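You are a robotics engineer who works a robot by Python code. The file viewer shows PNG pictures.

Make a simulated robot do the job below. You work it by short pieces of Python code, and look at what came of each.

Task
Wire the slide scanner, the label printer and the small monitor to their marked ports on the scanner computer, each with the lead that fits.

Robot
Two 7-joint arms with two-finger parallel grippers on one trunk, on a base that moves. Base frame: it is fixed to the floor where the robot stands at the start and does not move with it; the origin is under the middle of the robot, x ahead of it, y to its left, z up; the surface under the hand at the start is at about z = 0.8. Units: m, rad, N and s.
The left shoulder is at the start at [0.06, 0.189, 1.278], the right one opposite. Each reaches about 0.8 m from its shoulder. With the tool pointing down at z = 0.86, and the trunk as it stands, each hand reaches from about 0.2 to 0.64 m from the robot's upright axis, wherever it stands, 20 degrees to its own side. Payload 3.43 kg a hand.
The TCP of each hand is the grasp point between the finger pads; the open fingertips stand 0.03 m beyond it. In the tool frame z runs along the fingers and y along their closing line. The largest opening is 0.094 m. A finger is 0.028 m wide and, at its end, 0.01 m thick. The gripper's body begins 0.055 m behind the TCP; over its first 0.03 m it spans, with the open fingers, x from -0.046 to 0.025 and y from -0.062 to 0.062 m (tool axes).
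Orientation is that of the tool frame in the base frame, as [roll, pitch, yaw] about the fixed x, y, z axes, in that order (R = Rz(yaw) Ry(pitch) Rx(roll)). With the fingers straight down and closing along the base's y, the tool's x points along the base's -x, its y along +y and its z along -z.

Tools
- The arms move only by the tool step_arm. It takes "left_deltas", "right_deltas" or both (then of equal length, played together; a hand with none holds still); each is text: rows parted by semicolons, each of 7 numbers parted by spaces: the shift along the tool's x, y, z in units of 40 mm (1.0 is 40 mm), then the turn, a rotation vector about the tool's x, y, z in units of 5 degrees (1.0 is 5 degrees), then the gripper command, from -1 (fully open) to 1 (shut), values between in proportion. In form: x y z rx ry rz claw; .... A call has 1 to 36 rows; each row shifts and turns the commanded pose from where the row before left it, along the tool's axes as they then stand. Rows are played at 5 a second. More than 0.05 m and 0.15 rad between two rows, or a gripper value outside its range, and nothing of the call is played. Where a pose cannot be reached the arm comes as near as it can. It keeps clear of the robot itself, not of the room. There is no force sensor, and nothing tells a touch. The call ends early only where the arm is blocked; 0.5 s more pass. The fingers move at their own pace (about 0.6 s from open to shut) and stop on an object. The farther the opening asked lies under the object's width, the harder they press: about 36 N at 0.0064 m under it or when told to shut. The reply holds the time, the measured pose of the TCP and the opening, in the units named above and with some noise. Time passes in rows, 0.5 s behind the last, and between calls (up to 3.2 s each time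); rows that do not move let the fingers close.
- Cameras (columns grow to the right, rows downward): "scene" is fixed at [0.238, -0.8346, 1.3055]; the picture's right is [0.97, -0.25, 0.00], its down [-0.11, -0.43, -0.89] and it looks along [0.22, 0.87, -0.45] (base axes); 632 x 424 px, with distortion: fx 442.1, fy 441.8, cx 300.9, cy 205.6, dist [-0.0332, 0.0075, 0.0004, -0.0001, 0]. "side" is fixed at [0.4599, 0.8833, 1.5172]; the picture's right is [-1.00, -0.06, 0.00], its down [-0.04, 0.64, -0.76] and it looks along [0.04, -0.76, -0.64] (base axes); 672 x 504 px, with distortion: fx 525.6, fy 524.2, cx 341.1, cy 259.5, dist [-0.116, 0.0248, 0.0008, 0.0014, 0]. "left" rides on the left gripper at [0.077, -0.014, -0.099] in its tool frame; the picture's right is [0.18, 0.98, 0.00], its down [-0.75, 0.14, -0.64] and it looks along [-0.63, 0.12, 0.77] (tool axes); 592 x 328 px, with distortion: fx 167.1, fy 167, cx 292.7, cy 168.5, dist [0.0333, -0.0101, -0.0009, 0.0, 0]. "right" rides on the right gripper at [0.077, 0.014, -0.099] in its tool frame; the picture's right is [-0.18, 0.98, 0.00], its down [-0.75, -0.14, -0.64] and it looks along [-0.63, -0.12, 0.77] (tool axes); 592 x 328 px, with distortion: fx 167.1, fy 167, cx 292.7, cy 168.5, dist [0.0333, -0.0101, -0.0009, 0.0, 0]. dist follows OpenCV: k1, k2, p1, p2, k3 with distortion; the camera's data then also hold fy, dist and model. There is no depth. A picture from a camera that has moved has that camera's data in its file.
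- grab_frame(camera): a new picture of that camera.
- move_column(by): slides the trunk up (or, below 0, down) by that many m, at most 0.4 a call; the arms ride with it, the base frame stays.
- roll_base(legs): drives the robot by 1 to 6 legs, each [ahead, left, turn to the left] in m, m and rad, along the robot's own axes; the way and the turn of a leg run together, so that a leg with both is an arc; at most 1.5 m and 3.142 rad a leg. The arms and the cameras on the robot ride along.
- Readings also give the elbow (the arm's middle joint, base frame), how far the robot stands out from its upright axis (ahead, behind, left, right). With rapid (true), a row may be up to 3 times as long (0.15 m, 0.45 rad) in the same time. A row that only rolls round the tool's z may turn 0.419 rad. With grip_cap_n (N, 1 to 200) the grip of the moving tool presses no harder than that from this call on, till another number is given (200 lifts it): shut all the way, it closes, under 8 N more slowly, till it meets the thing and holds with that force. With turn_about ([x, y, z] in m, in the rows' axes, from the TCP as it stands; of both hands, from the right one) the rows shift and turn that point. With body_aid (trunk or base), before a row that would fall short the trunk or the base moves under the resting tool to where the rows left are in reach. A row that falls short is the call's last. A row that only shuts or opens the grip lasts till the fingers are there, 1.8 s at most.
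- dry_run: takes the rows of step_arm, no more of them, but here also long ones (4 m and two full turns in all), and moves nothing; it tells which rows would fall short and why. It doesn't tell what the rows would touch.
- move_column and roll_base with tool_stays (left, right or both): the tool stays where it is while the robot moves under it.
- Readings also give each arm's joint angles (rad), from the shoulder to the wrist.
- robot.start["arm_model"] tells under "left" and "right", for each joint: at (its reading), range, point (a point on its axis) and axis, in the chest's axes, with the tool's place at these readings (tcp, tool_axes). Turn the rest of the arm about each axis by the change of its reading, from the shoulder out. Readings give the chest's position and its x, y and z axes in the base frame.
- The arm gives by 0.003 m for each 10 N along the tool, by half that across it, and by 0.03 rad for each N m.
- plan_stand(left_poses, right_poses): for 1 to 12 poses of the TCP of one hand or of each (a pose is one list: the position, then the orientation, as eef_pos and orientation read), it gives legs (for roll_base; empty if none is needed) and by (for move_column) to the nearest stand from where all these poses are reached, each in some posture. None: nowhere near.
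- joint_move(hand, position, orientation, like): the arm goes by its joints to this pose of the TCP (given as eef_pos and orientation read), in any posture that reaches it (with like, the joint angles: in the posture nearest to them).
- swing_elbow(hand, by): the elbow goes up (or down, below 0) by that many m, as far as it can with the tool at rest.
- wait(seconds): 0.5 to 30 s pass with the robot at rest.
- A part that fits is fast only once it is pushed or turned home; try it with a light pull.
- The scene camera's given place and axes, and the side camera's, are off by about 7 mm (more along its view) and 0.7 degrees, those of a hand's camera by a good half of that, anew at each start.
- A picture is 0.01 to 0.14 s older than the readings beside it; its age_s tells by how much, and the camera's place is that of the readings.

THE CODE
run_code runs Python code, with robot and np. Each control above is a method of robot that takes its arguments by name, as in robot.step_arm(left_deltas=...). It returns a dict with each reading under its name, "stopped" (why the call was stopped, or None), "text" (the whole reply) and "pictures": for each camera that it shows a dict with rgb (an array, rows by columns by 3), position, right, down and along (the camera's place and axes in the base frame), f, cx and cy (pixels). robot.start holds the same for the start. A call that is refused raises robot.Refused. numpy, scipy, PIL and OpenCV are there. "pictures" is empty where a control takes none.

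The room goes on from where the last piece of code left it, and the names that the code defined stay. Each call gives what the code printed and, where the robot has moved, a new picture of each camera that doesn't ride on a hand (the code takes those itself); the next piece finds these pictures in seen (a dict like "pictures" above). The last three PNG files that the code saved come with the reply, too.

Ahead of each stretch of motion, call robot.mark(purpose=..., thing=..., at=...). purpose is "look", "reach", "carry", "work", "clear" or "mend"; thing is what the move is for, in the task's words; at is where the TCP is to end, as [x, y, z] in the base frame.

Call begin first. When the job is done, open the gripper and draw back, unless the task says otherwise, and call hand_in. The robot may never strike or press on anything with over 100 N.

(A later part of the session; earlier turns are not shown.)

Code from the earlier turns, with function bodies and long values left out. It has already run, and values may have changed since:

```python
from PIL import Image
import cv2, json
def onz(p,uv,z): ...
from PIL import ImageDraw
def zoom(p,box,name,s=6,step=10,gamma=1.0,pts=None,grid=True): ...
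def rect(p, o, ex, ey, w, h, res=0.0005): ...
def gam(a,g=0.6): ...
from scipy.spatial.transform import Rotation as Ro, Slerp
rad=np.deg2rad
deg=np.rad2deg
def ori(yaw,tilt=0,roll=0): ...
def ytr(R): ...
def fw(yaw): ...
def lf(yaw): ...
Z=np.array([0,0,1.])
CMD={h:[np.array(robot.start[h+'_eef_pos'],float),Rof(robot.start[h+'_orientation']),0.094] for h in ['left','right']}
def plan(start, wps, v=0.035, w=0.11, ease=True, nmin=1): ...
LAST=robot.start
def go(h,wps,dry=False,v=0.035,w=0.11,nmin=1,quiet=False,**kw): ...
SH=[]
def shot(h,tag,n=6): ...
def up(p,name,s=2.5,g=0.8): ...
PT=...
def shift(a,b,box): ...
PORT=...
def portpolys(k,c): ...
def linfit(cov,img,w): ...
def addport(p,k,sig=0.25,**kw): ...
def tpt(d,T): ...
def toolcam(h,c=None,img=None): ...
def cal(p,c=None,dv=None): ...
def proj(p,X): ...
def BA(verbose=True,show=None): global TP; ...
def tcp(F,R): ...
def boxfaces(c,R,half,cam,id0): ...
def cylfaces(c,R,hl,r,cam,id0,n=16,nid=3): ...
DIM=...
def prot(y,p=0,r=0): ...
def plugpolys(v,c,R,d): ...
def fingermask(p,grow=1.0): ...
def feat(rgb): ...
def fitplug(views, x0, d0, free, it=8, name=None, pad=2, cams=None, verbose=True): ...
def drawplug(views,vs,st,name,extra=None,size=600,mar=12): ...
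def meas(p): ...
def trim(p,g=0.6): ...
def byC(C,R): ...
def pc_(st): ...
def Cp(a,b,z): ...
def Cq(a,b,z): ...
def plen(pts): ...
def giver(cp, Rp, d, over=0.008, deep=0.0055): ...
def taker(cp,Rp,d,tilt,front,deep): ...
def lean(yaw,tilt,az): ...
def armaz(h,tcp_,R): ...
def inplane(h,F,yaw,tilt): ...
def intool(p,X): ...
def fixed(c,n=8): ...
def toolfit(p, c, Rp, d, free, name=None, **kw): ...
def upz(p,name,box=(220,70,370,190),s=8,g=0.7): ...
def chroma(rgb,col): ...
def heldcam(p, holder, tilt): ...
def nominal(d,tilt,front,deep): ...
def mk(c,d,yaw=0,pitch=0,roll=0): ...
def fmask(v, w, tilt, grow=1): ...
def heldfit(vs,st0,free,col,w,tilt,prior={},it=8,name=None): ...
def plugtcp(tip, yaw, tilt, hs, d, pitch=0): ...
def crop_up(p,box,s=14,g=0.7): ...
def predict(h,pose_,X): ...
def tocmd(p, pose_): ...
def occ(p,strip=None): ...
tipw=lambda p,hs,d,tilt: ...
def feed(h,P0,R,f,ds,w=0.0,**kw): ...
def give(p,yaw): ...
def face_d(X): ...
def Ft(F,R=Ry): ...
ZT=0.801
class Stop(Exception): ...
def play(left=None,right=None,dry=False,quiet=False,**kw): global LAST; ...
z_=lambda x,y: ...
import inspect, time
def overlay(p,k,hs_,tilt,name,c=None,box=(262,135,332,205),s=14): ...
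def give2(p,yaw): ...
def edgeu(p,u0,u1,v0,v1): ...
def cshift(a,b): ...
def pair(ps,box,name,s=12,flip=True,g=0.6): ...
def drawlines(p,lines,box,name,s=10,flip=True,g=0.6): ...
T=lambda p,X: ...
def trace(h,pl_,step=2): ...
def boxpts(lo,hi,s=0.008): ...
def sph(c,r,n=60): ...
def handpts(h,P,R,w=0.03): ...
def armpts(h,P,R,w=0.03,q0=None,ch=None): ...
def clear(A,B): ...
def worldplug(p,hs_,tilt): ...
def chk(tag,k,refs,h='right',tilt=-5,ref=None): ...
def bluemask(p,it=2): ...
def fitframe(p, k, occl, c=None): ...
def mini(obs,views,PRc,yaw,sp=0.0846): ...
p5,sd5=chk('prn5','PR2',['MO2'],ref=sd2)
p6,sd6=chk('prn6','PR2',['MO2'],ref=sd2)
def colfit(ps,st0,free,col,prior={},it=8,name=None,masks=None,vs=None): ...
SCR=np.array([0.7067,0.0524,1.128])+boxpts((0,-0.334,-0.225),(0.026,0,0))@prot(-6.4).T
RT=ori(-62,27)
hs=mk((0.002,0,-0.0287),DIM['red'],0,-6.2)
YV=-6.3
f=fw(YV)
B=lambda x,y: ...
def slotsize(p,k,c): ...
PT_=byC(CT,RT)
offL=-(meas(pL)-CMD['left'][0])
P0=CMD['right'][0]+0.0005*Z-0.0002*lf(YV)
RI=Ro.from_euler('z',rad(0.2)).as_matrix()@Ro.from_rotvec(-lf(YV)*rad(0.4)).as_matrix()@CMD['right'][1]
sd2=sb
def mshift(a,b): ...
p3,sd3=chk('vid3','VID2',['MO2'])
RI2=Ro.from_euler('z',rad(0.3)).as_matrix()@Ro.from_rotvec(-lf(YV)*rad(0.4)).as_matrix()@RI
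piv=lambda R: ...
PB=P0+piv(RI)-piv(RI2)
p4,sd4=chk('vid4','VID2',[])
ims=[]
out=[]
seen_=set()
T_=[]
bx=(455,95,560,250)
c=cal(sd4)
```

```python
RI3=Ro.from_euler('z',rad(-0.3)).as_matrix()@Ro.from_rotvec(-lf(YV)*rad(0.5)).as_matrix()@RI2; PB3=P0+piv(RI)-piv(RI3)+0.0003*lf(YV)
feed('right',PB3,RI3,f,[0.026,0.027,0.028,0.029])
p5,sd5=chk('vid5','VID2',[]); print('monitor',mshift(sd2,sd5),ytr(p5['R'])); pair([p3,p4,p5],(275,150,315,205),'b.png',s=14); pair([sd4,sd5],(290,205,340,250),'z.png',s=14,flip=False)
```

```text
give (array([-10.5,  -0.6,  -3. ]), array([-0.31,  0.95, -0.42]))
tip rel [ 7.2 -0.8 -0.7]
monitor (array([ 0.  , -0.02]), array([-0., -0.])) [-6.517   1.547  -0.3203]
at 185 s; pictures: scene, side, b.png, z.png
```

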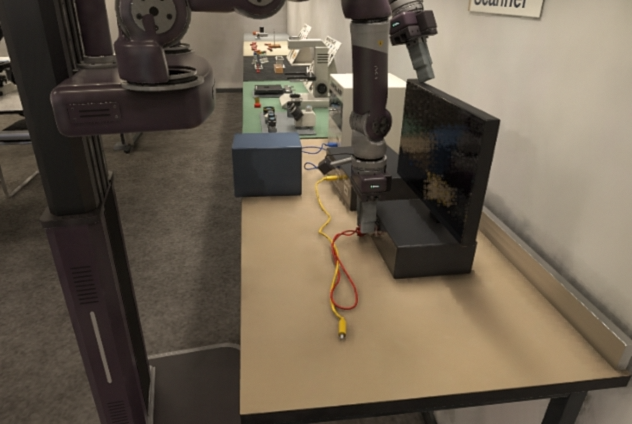

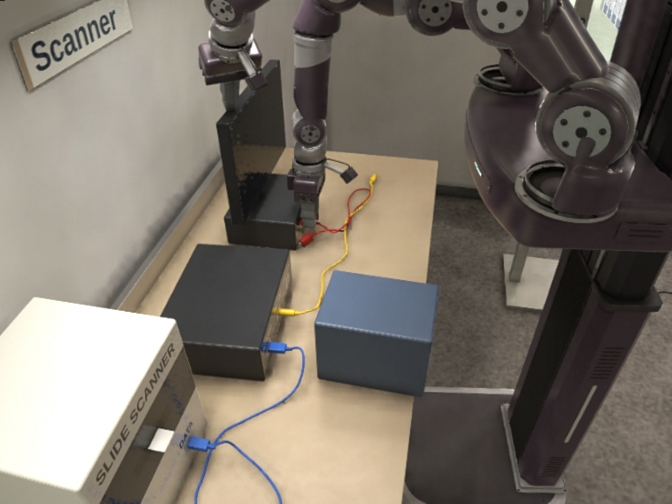

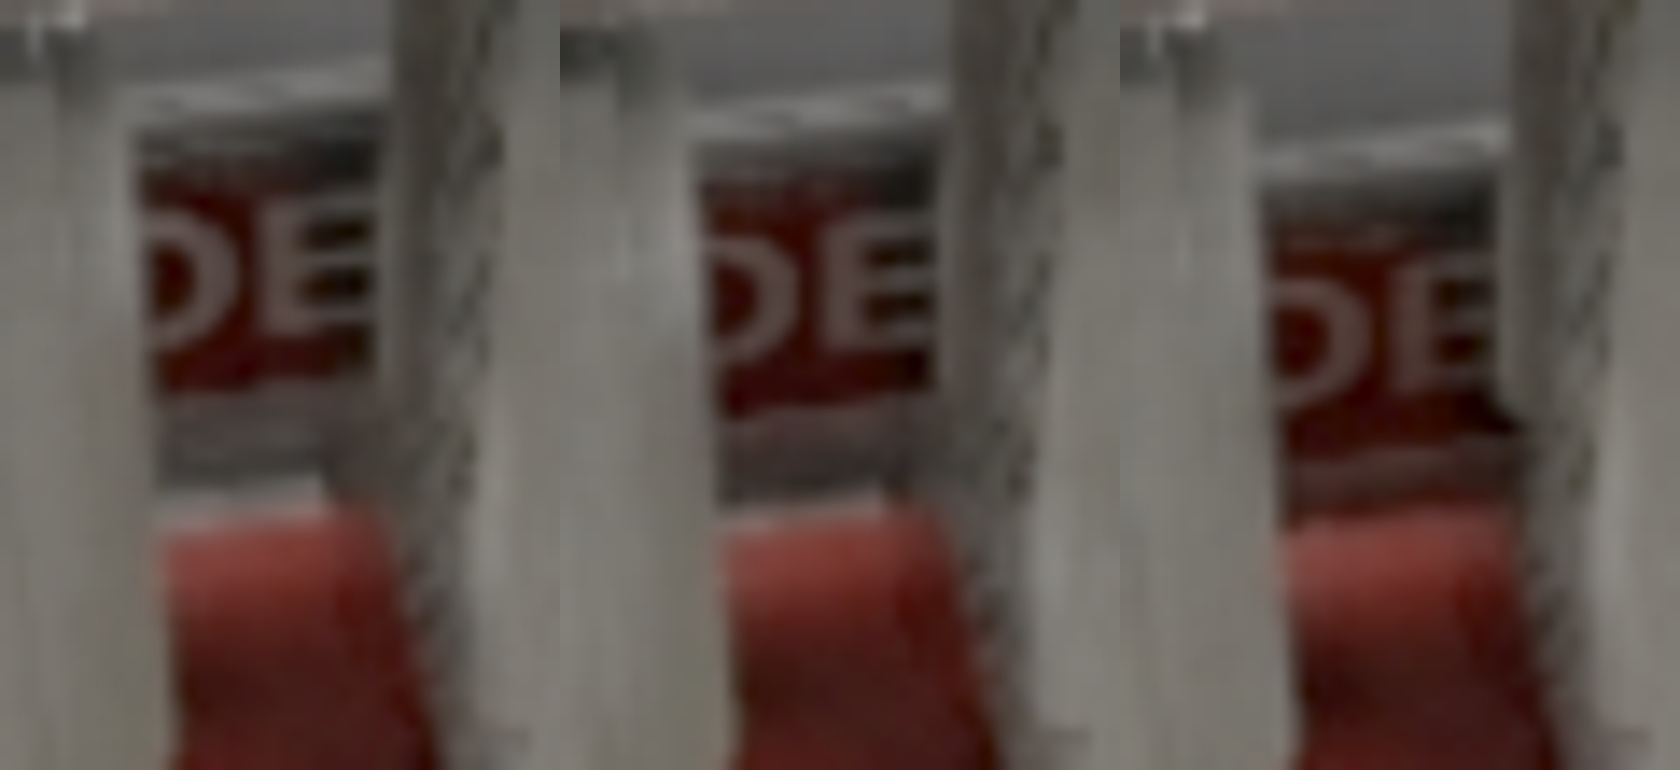

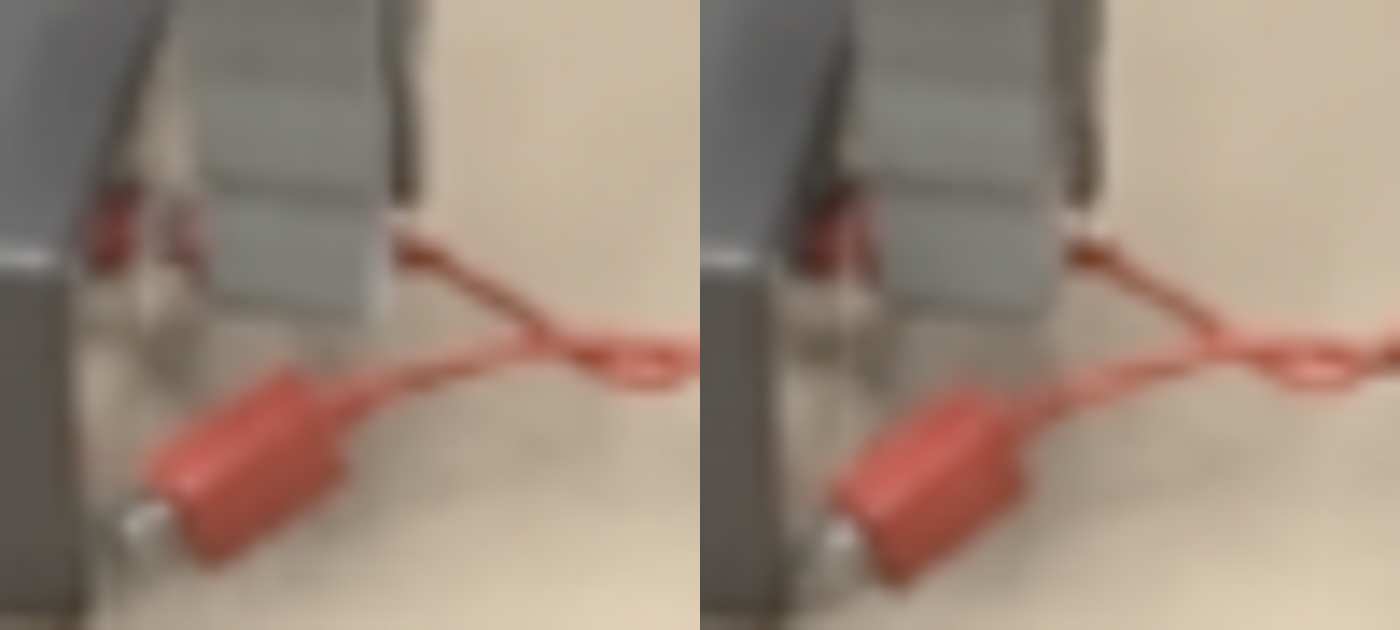

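```python
feed('right',PB3,RI3,f,[0.030,0.031])
p6,sd6=chk('vid6','VID2',[]); print('monitor',mshift(sd2,sd6),ytr(p6['R'])); pair([p5,p6],(275,150,315,205),'b.png',s=14); pair([sd5,sd6],(290,205,340,250),'z.png',s=14,flip=False)
print('face shift px',shift(p5,p6,(288,168,303,200))[0].round(2),shift(p4,p5,(288,172,303,200))[0].round(2))
```

```text
clock: 185.6
left_eef_pos: [0.7134, 0.0014, 1.1629]
left_orientation: [3.127, 0.471, 2.053]
left_grip_width: 0.0
left_joint angles: [-0.456, 0.764, 0.195, 1.129, 0.412, 0.698, -0.901]
left_elbow: [0.4427, 0.1955, 1.4484]
right_eef_pos: [0.5872, -0.0602, 0.8684]
right_orientation: [-3.134, 0.024, 3.029]
right_grip_width: 0.0203
right_joint angles: [-0.03, 1.361, -0.216, 1.899, -0.119, 0.079, 0.262]
right_elbow: [0.5233, -0.0585, 1.3403]
right joints allow a turn about the tool's z of: [2.793, -3.316]
trunk travel left (down, up): [-0.844, 0.146]
robot x, y, heading: [0.1516, 0.1175, -0.001]
stands out: [0.605, 0.246, 0.276, 0.265]
chest position: [0.147, 0.1195, 1.2711]
chest axes: [[1.0, 0.0007, 0.0008], [-0.0007, 1.0, 0.0001], [-0.0008, -0.0001, 1.0]]
Traceback (most recent call last):
  File "code126", line 1, in <module>
    feed('right',PB3,RI3,f,[0.030,0.031])
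    ~~~~^^^^^^^^^^^^^^^^^^^^^^^^^^^^^^^^^
  File "code54", line 4, in feed
    return play(**{h:[[P0+f*d,R,w] for d in ds]},quiet=True,**kw)
  File "code66", line 18, in play
    raise Stop(str(r['stopped'])+str(bad))
Stop: None['right']
at 186 s; pictures: scene, side
```

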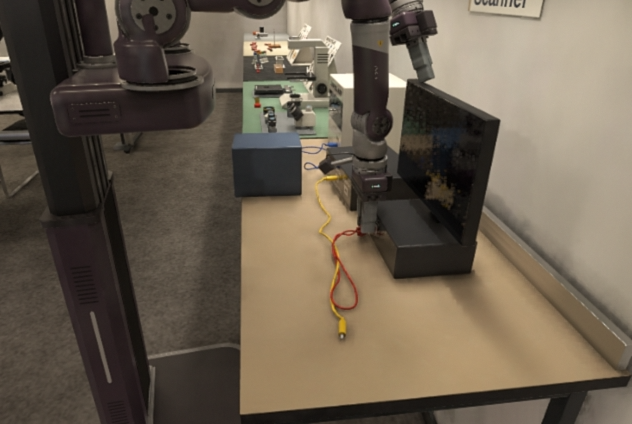

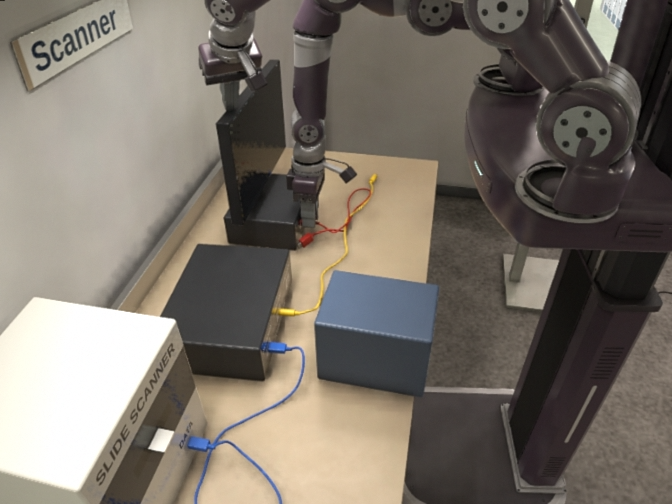

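```python
CMD['right']=[PB3+f*0.031,RI3,0.0]
exec(inspect.getsource(play).replace('>0.012]','>0.02]'))
p6,sd6=chk('vid6','VID2',[]); print('monitor',mshift(sd2,sd6),ytr(p6['R'])); pair([p5,p6],(275,150,315,205),'b.png',s=14); pair([sd5,sd6],(290,205,340,250),'z.png',s=14,flip=False)
print('face shift px',shift(p5,p6,(289,170,302,200))[0].round(2))
```

```text
give (array([-12. ,  -0.5,  -2.3]), array([-0.43,  1.12, -0.37]))
tip rel [ 7.6 -0.7 -0.1]
monitor (array([-0.16, -0.05]), array([-0.19,  0.06])) [-6.4615  1.3751 -0.4349]
face shift px [-0.09 -0.51]
at 186 s; pictures: b.png, z.png
```

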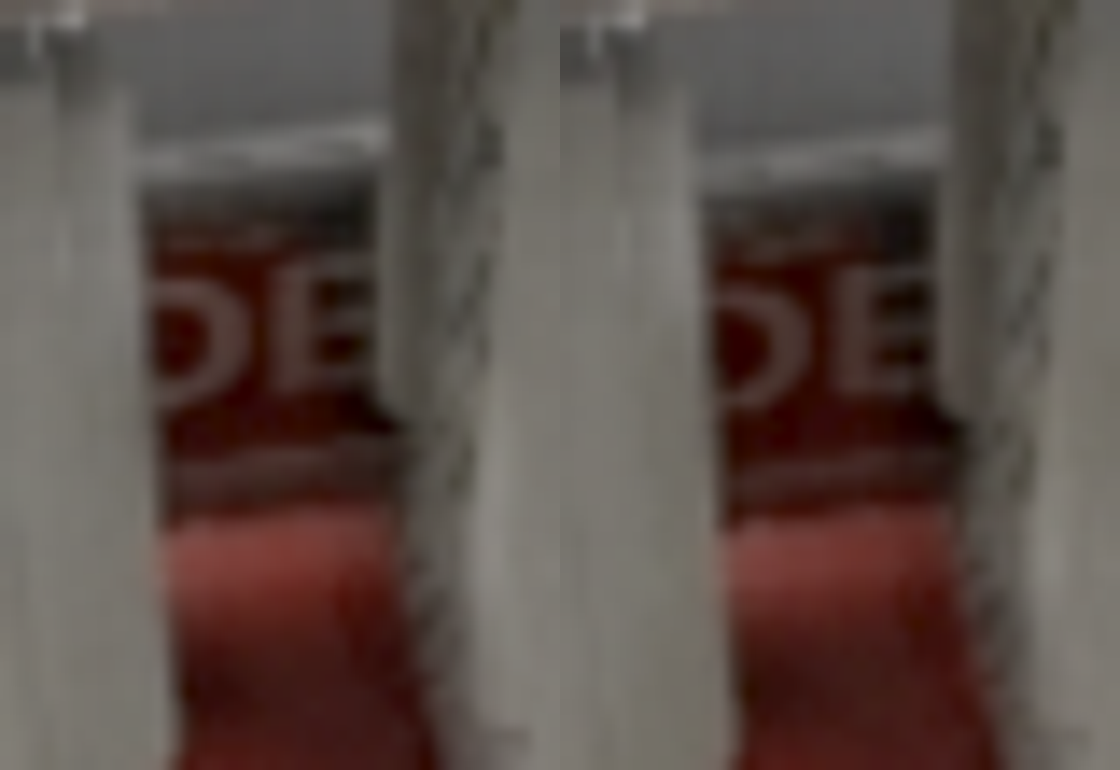

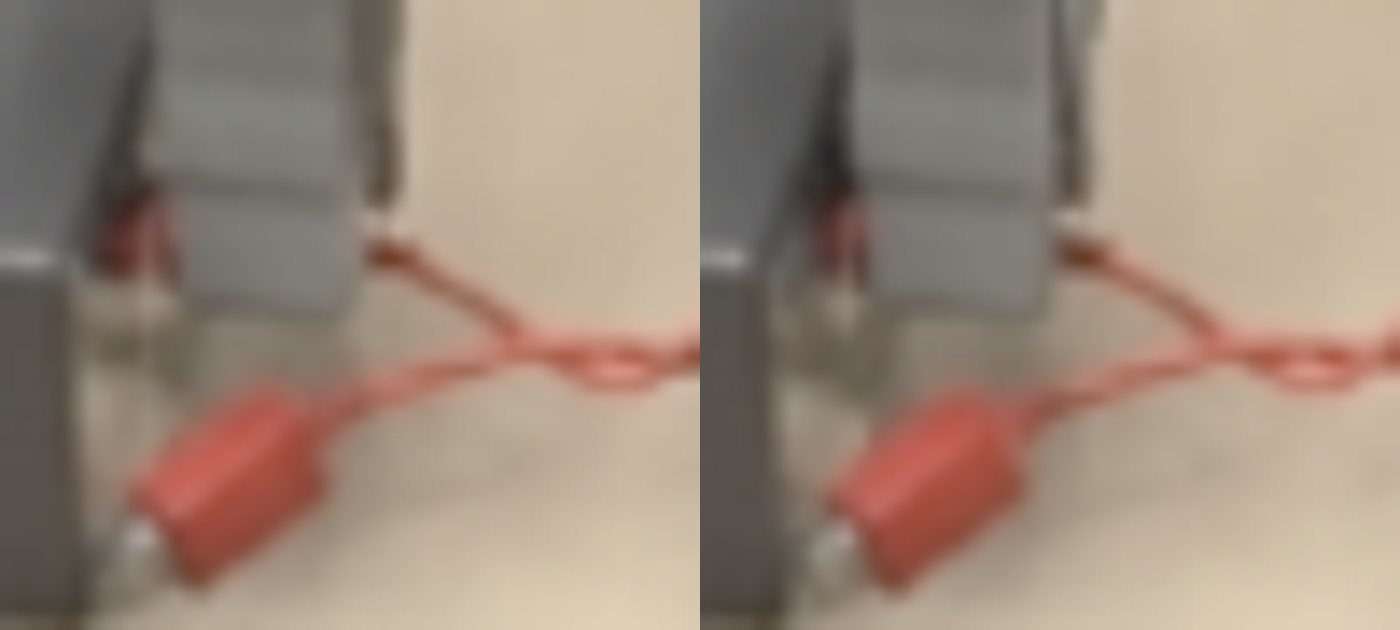

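```python
robot.mark(purpose='work',thing='light pull on the red plug in the VIDEO port',at=[float(x) for x in meas(p6)])
feed('right',P0,RI,f,[0.027,0.024,0.022,0.021])
p7,sd7=chk('vid7','VID2',[]); print('monitor',mshift(sd2,sd7),ytr(p7['R']),LAST['chest position']); pair([p6,p7],(275,150,315,205),'b.png',s=14)
print('face shift px',shift(p6,p7,(289,170,302,200))[0].round(2))
sa=fixed('scene',16); zoom(sa,(300,200,400,350),'a.png',s=8,gamma=0.8); up(p7,'c.png')
```

```text
give (array([-3. , -0.5, -2.7]), array([-0.03, -0.  , -0.52]))
tip rel [ 7.1 -0.9 -0. ]
monitor (array([-0.23, -0.04]), array([-0.3 ,  0.03])) [-6.6239  1.6043 -0.0339] [0.1487, 0.1189, 1.2716]
face shift px [0.22 0.02]
at 186 s; pictures: scene, side, b.png, a.png, c.png
```

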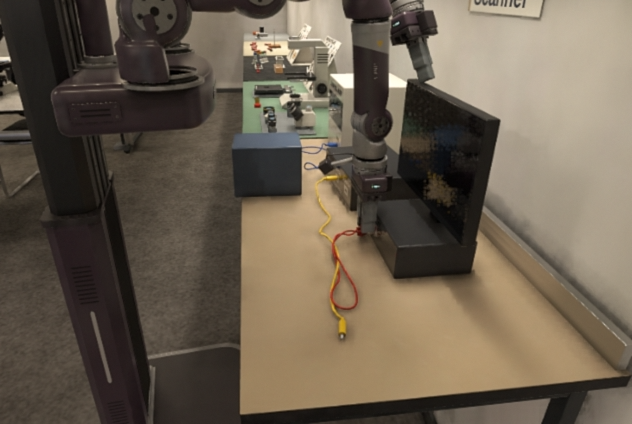

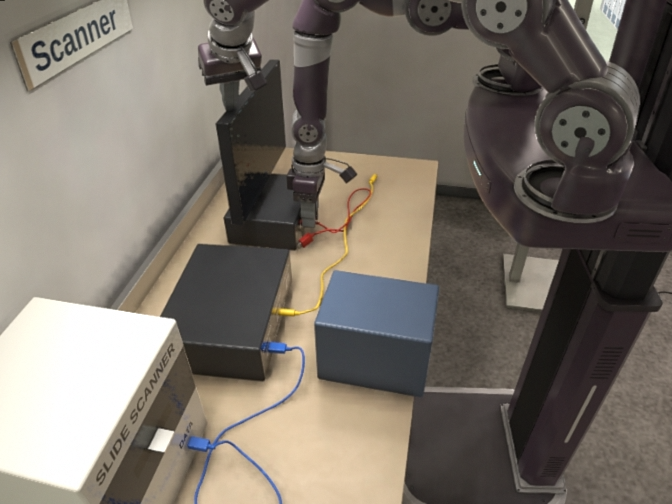

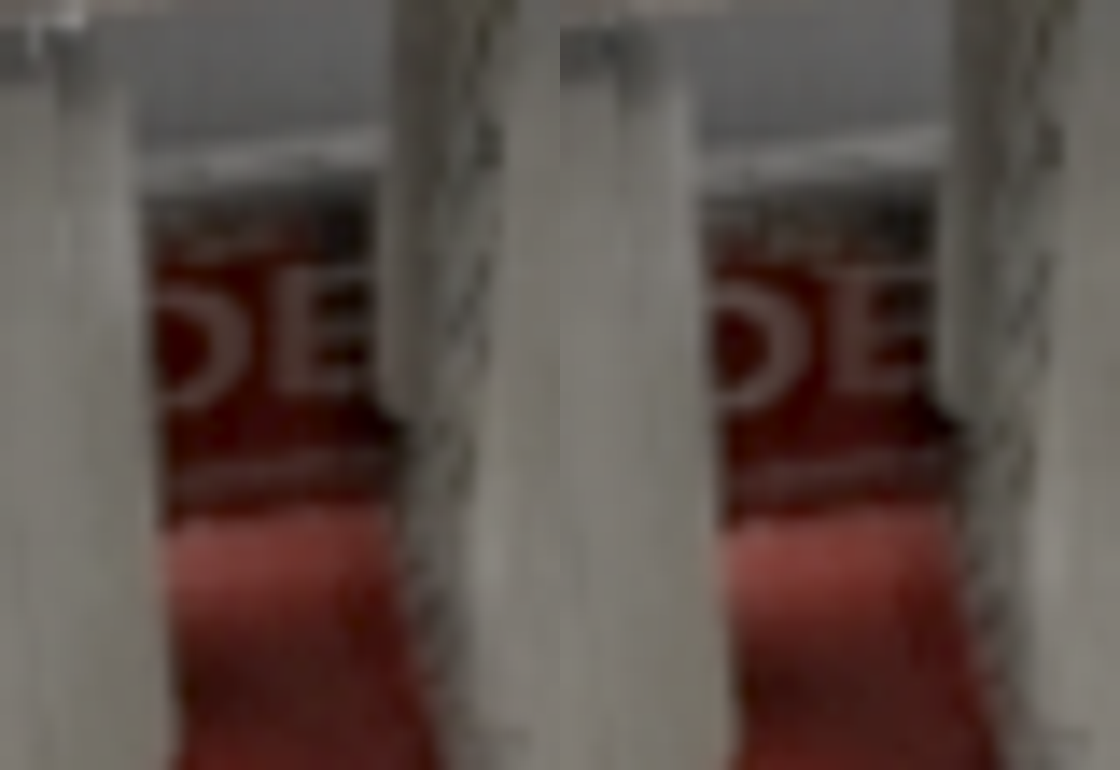

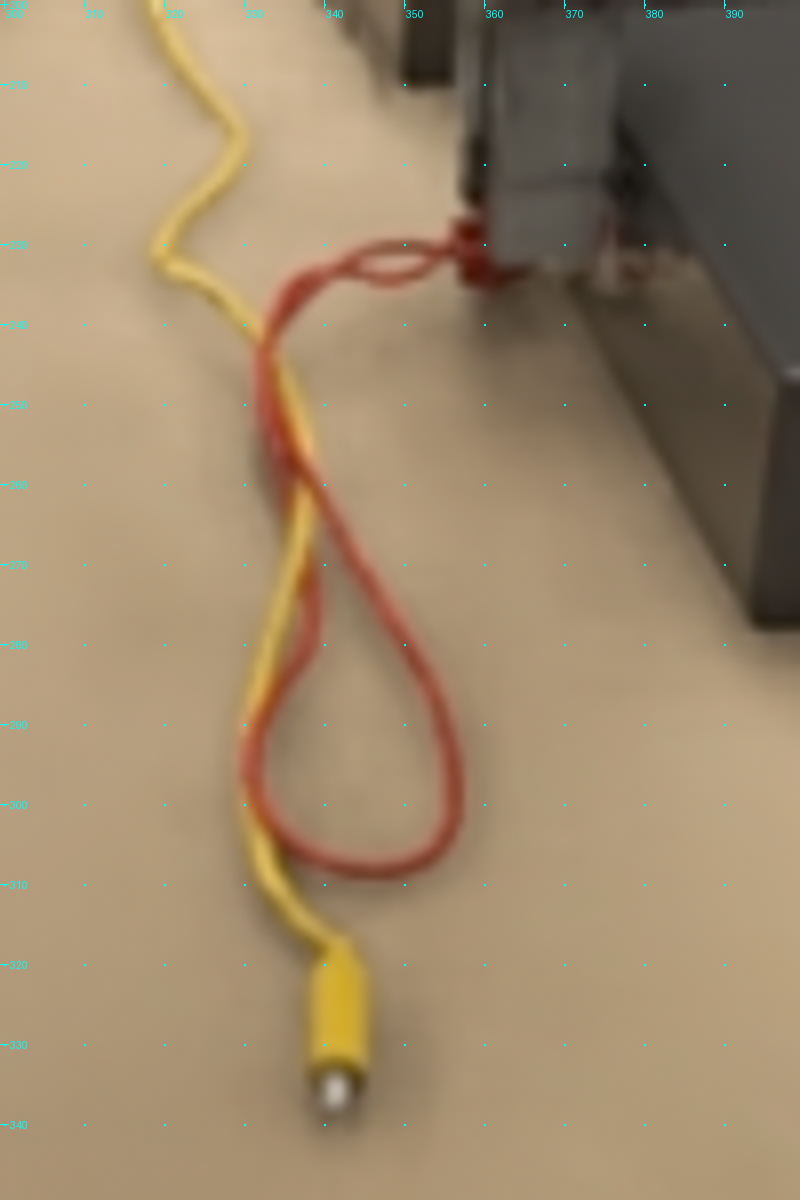

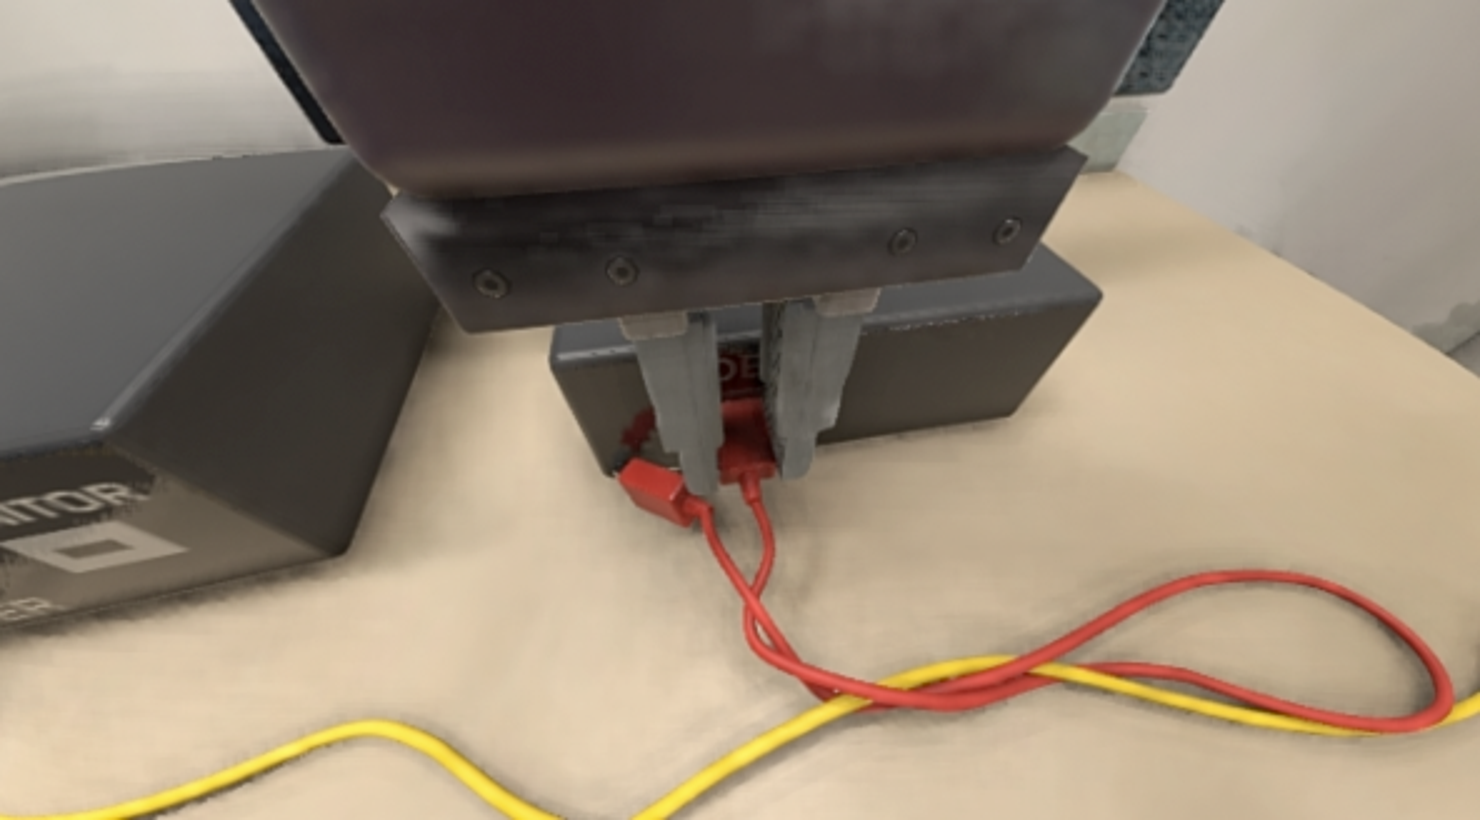

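```python
sb=fixed('side',16); cs,cd=cal(sa),cal(sb)
a=onz(cs,(341.8,320),ZT+0.0065); b=onz(cs,(341.5,334),ZT+0.0065); print(a,b,deg(np.arctan2(*(b-a)[1::-1])))
y2=colfit([sa,sb],mk((a+b)/2,DIM['yellow'],deg(np.arctan2(*(b-a)[1::-1]))),['x','y','z','yaw'],'yellow',name='a.png')
TY=22
def ygrasp(c,yaw,clr=0.0012,back=0.002):
    R=ori(yaw,TY); C=np.array([c[0],c[1],ZT+clr-0.0009])-fw(yaw)*(0.015+back); return byC(C,R),R
Pg,Ry=ygrasp(pc_(y2),y2['yaw']); print(Pg)
Pn=P0+f*0.0228
wr=[(Pn+[-0.006,0,0.04],RI,0.034),((0.54,-0.10,0.925),ori(-30,6),0.032),((0.48,-0.21,0.91),ori(-80,16),0.028),(Pg+[0.003,0,0.032],Ry,0.026)]
prr=plan([Pn,RI,0.034],wr,v=0.03,w=0.12); trace('right',prr,3)
RL=ori(-15,0)
wl=[(PT_+offL+[0,0,0.02],RT,0.0),((0.695,0.09,1.185),ori(-52,21),0.01),((0.66,0.17,1.11),ori(-32,9),0.03),((0.64,0.19,1.02),RL,0.04)]
pll=plan(CMD['left'],wl,v=0.03); trace('left',pll,3)
def sweep(pll,prr,obst=None,step=2):
    q1=np.array(LAST['left_joint angles']); q2=np.array(LAST['right_joint angles']); o=[]
    for i in range(0,max(len(prr),len(pll))+1,step):
        a=pll[min(i,len(pll)-1)]; b=prr[min(i,len(prr)-1)]; AL,q1,e1=armpts('left',*a,q0=q1); AR,q2,e2=armpts('right',*b,q0=q2)
        o.append((clear(AL,AR)[0],clear(AL,obst)[0] if obst is not None else 0,clear(AR,obst)[0] if obst is not None else 0))
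    print(np.array(o).T)
sweep(pll,prr,SCR); play(left=pll,right=prr,dry=True)
```

```text
[ 0.4557 -0.2937  0.8075] [ 0.4443 -0.3252  0.8075] -109.82938983086098
{'x': 0.4501, 'y': -0.3098, 'z': 0.8052, 'yaw': -108.8031, 'pitch': 0.0} sd [0.0004, 0.0008, 0.0008, 0.8379]
[ 0.4551 -0.2951  0.8342]
0 [ 0.591 -0.06   0.884] [-0.02  1.32 -0.22  1.92 -0.04  0.09  0.17] 0.0 elbow [ 0.52 -0.06  1.35]
3 [ 0.566 -0.073  0.921] [-0.    0.88  0.37  1.79 -0.44  0.05  0.74] 0.0001 elbow [ 0.49 -0.07  1.39]
6 [ 0.53  -0.113  0.925] [ 0.09  0.37  1.2   1.38 -0.66  0.12  1.2 ] 0.0 elbow [ 0.42 -0.09  1.39]
9 [ 0.505 -0.153  0.92 ] [ 0.18  0.14  1.58  1.14 -0.77  0.22  1.56] 0.0 elbow [ 0.38 -0.1   1.37]
12 [ 0.484 -0.199  0.912] [ 0.29  0.13  1.66  1.07 -1.02  0.27  2.02] 0.0 elbow [ 0.37 -0.12  1.36]
15 [ 0.467 -0.252  0.892] [ 0.41  0.29  1.65  0.91 -1.05  0.37  2.26] 0.0 elbow [ 0.37 -0.14  1.33]
18 [ 0.458 -0.295  0.866] [ 0.51  0.51  1.58  0.74 -1.02  0.45  2.35] 0.0 elbow [ 0.38 -0.17  1.3 ]
0 [0.716 0.003 1.17 ] [-0.45  0.78  0.18  1.1   0.41  0.74 -0.89] 0.0 elbow [0.44 0.2  1.45]
3 [0.702 0.063 1.185] [-0.38  0.63  0.21  1.27  0.32  0.73 -0.78] 0.0 elbow [0.42 0.22 1.48]
6 [0.676 0.14  1.155] [-0.3   0.53  0.27  1.44  0.18  0.68 -0.55] 0.0 elbow [0.42 0.24 1.49]
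9 [0.652 0.18  1.081] [-0.27  0.61  0.34  1.48  0.04  0.62 -0.21] 0.0 elbow [0.44 0.24 1.47]
12 [0.64 0.19 1.02] [-0.27  0.75  0.36  1.42 -0.    0.61  0.01] 0.0 elbow [0.46 0.24 1.43]
[[0.041 0.058 0.116 0.162 0.204 0.235 0.245 0.27  0.287 0.297]
 [0.009 0.023 0.037 0.065 0.093 0.091 0.09  0.09  0.09  0.09 ]
 [0.058 0.068 0.092 0.108 0.114 0.121 0.128 0.135 0.135 0.13 ]]
every row is in reach
at 186 s; pictures: scene, side, a.png
```

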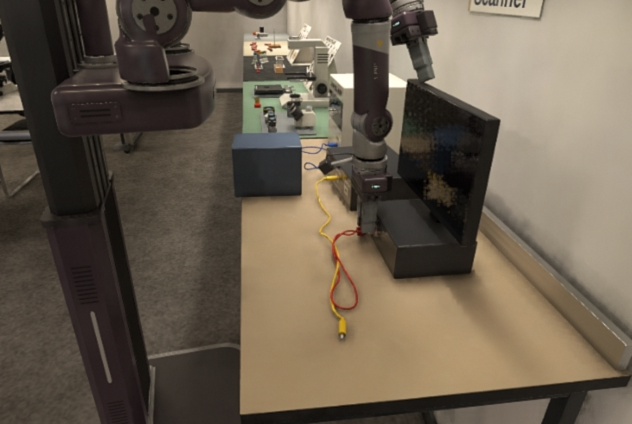

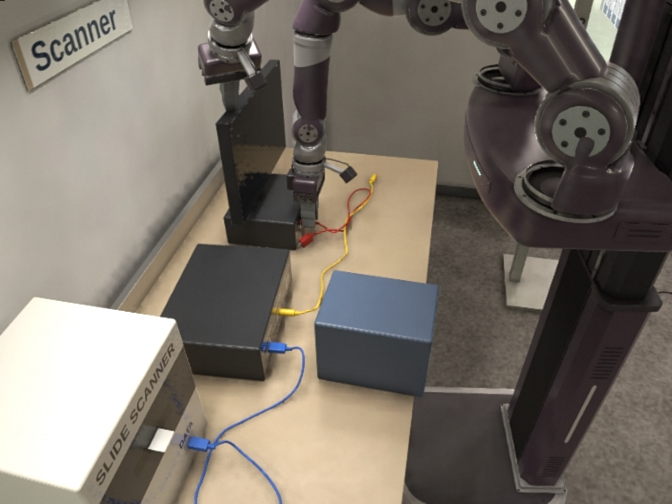

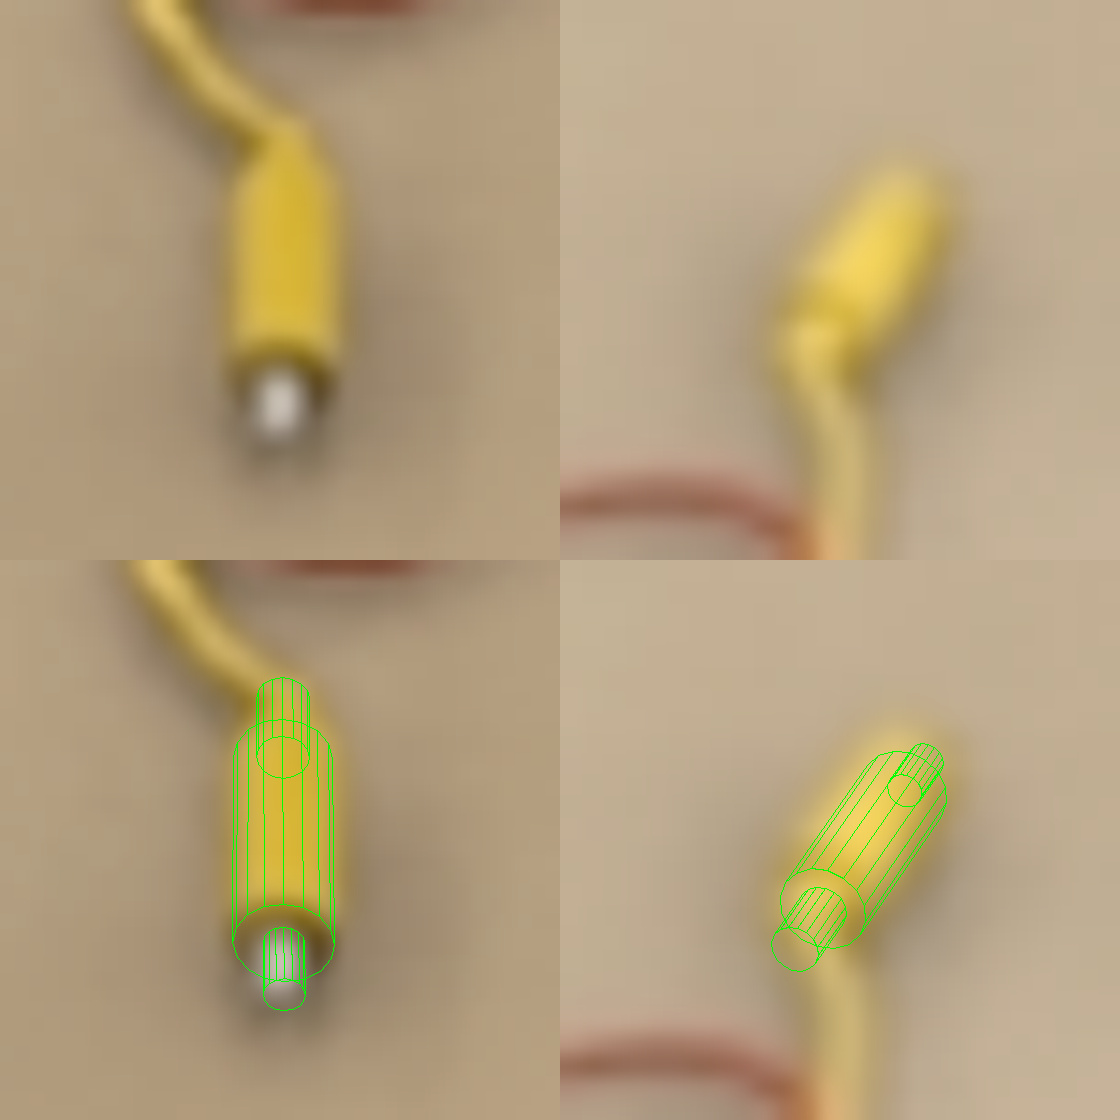

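```python
robot.mark(purpose='clear',thing='red plug in the VIDEO port',at=[0.58,-0.06,0.91])
play(right=[[Pn,RI,0.0],[Pn,RI,0.034],[Pn,RI,0.034]],quiet=True)
robot.mark(purpose='reach',thing='yellow lead, second plug',at=[float(x) for x in Pg+[0,0,0.03]])
play(left=pll,right=prr)
ph=shot('right','y2hover'); up(ph,'a.png'); print(give(ph,y2['yaw']),LAST['right_joint angles'])
y2=colfit([ph],mk((0.4501,-0.3098,ZT+0.0055),DIM['yellow'],-108.8),['x','y','yaw'],'yellow',name='b.png',masks=[fingermask(ph)])
sa=fixed('scene',16); sb=fixed('side',16); zoom(sb,(285,190,365,260),'c.png',s=12,gamma=0.8,grid=False)
```

```text
left t 192.7 pos [0.6393 0.1892 1.0206] ytr [-15.2  -0.1   0.5] err mm [-0.7 -0.8  0.6] rot [ 0.55 -0.09 -0.22] grip 0.0398 stopped None
right t 192.7 pos [ 0.4544 -0.2951  0.8638] ytr [-109.1   22.3   -0.3] err mm [-3.7  0.  -2.4] rot [-0.18  0.37 -0.33] grip 0.0271 stopped None
(array([ 1.3, -3.6, -1.7]), array([-0.3 , -0.29, -0.33])) [0.513, 0.531, 1.417, 0.969, -1.204, 0.412, 2.552]
{'x': 0.4492, 'y': -0.3108, 'z': 0.8065, 'yaw': -110.3532, 'pitch': 0.0} sd [0.0001, 0.0003, 0.4114]
at 193 s; pictures: scene, side, a.png, b.png, c.png
```

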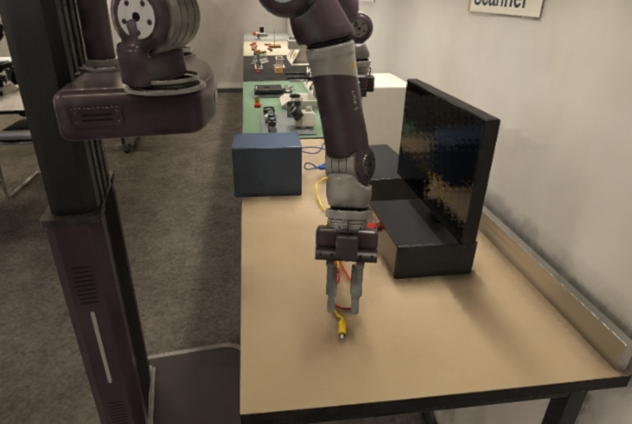

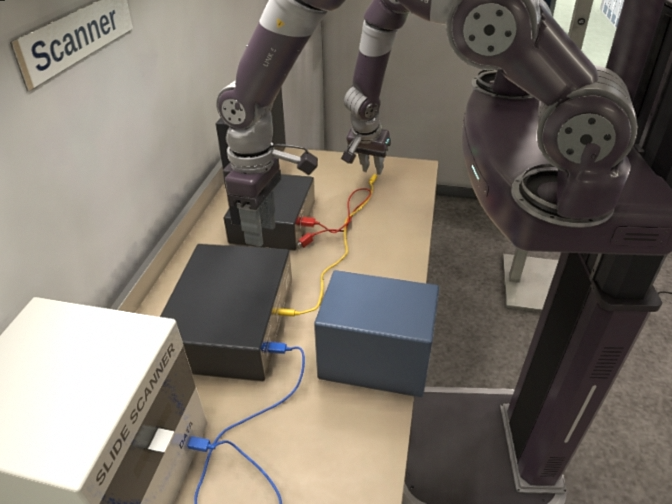

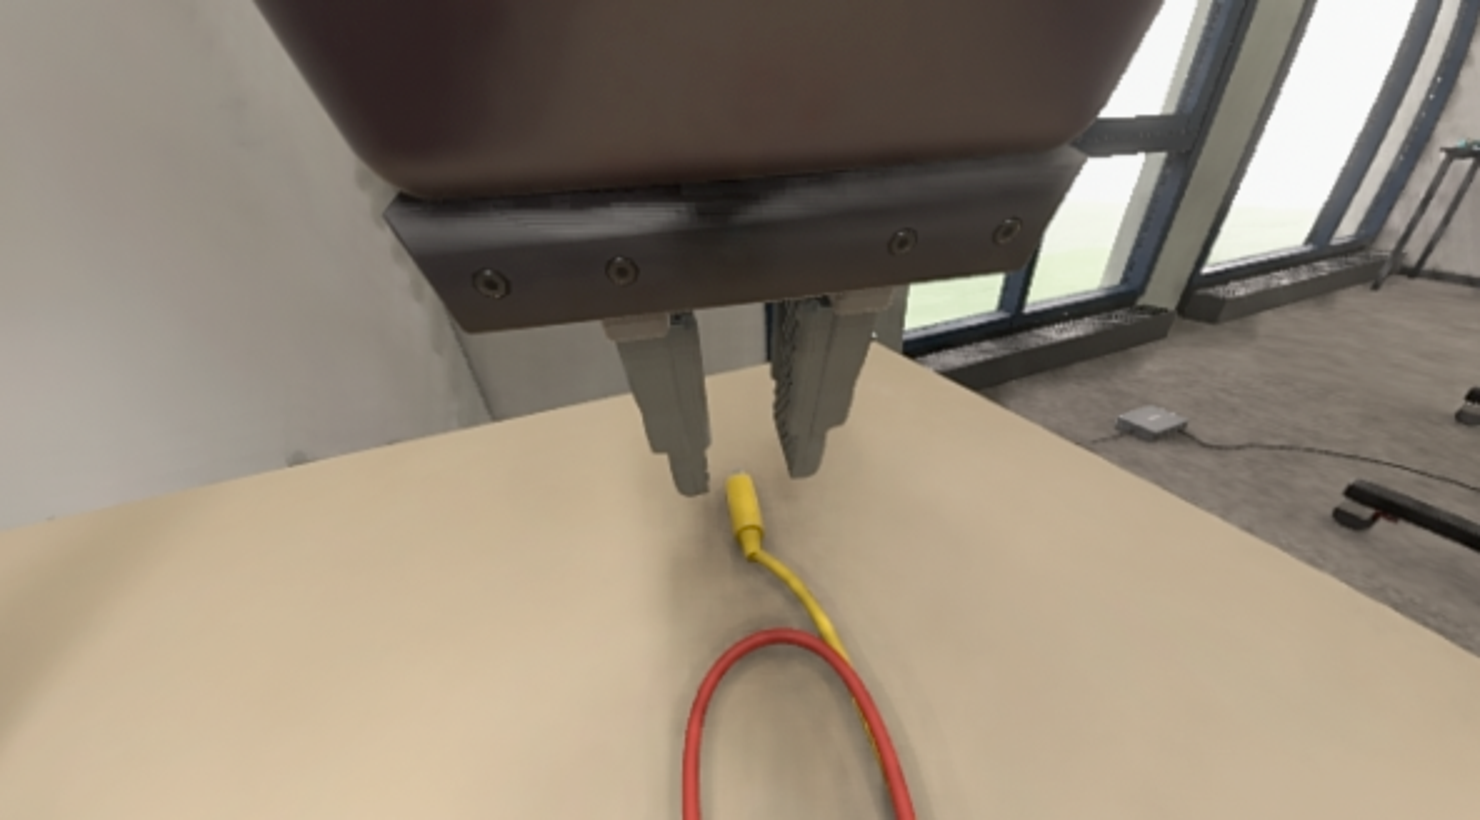

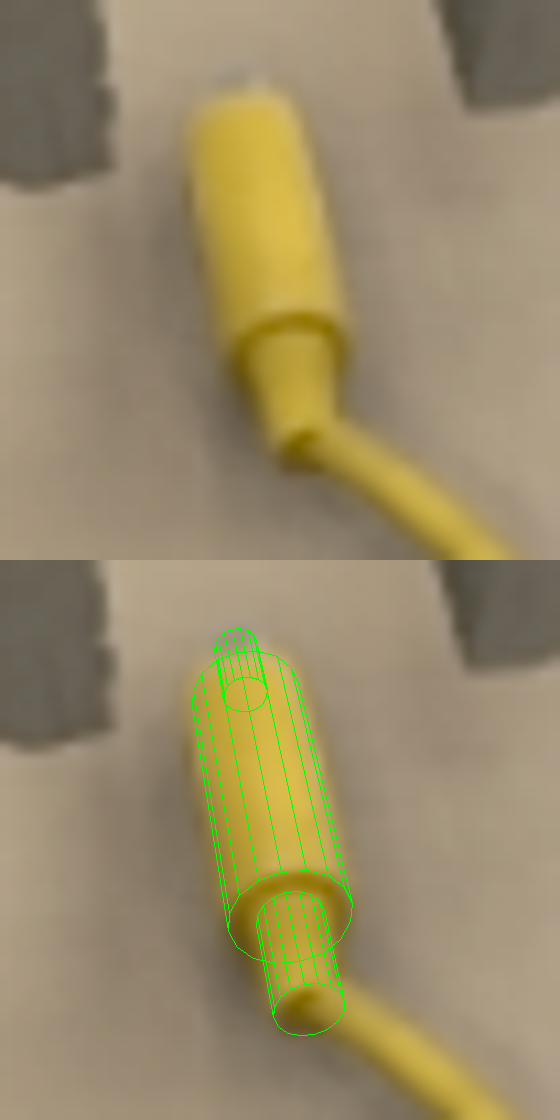

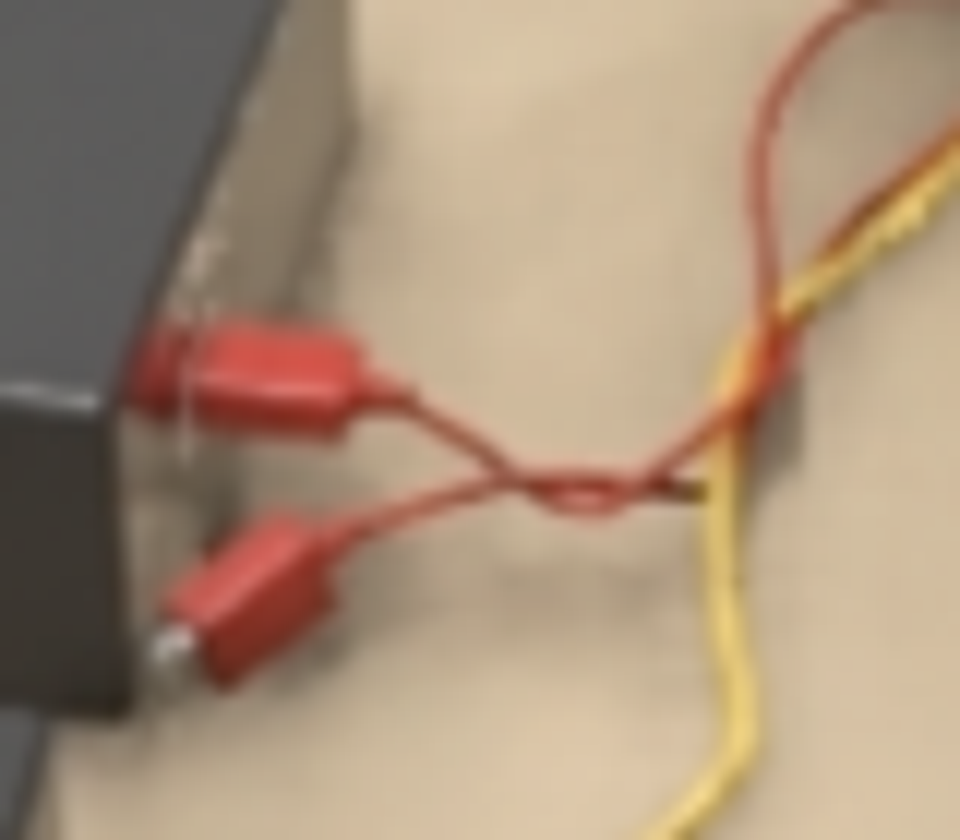

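```python
YW=y2['yaw']; Pg,Ry=ygrasp(pc_(y2),YW,clr=0.001,back=0.0); Pc,Rc_=tocmd(ph,(Pg,Ry)); print(Pg,Pc)
robot.mark(purpose='reach',thing='yellow lead, second plug',at=[float(x) for x in Pg])
go('right',[(Pc+[0,0,0.012],Rc_,0.022),(Pc,Rc_,0.022)],v=0.011)
ph2=shot('right','y2pre'); print(give(ph2,YW))
r2=colfit([ph2],y2,['x','y','yaw'],'yellow',name='b.png',masks=[fingermask(ph2)]); c_=ori(0,TY)@intool(ph2,pc_(r2)); print(c_, ori(0,TY)@(Ry.T@(pc_(y2)-Pg)))
pair([ph2],(255,100,335,175),'a.png',s=11,g=0.8)
```

```text
[ 0.4539 -0.2981  0.834 ] [ 0.458  -0.2979  0.8357]
right t 194.2 pos [ 0.4539 -0.2981  0.8339] ytr [-110.4   22.1   -0.1] err mm [-4.1 -0.2 -1.8] rot [-0.24  0.54 -0.36] grip 0.0223 stopped None
(array([ 1.2, -3.8, -1.5]), array([-0.43, -0.41, -0.36]))
{'x': 0.4487, 'y': -0.3117, 'z': 0.8065, 'yaw': -109.2757, 'pitch': 0.0} sd [0.0001, 0.0003, 0.3645]
[ 0.0149 -0.0002 -0.0278] [ 0.0135 -0.     -0.0275]
at 194 s; pictures: scene, side, b.png, a.png
```

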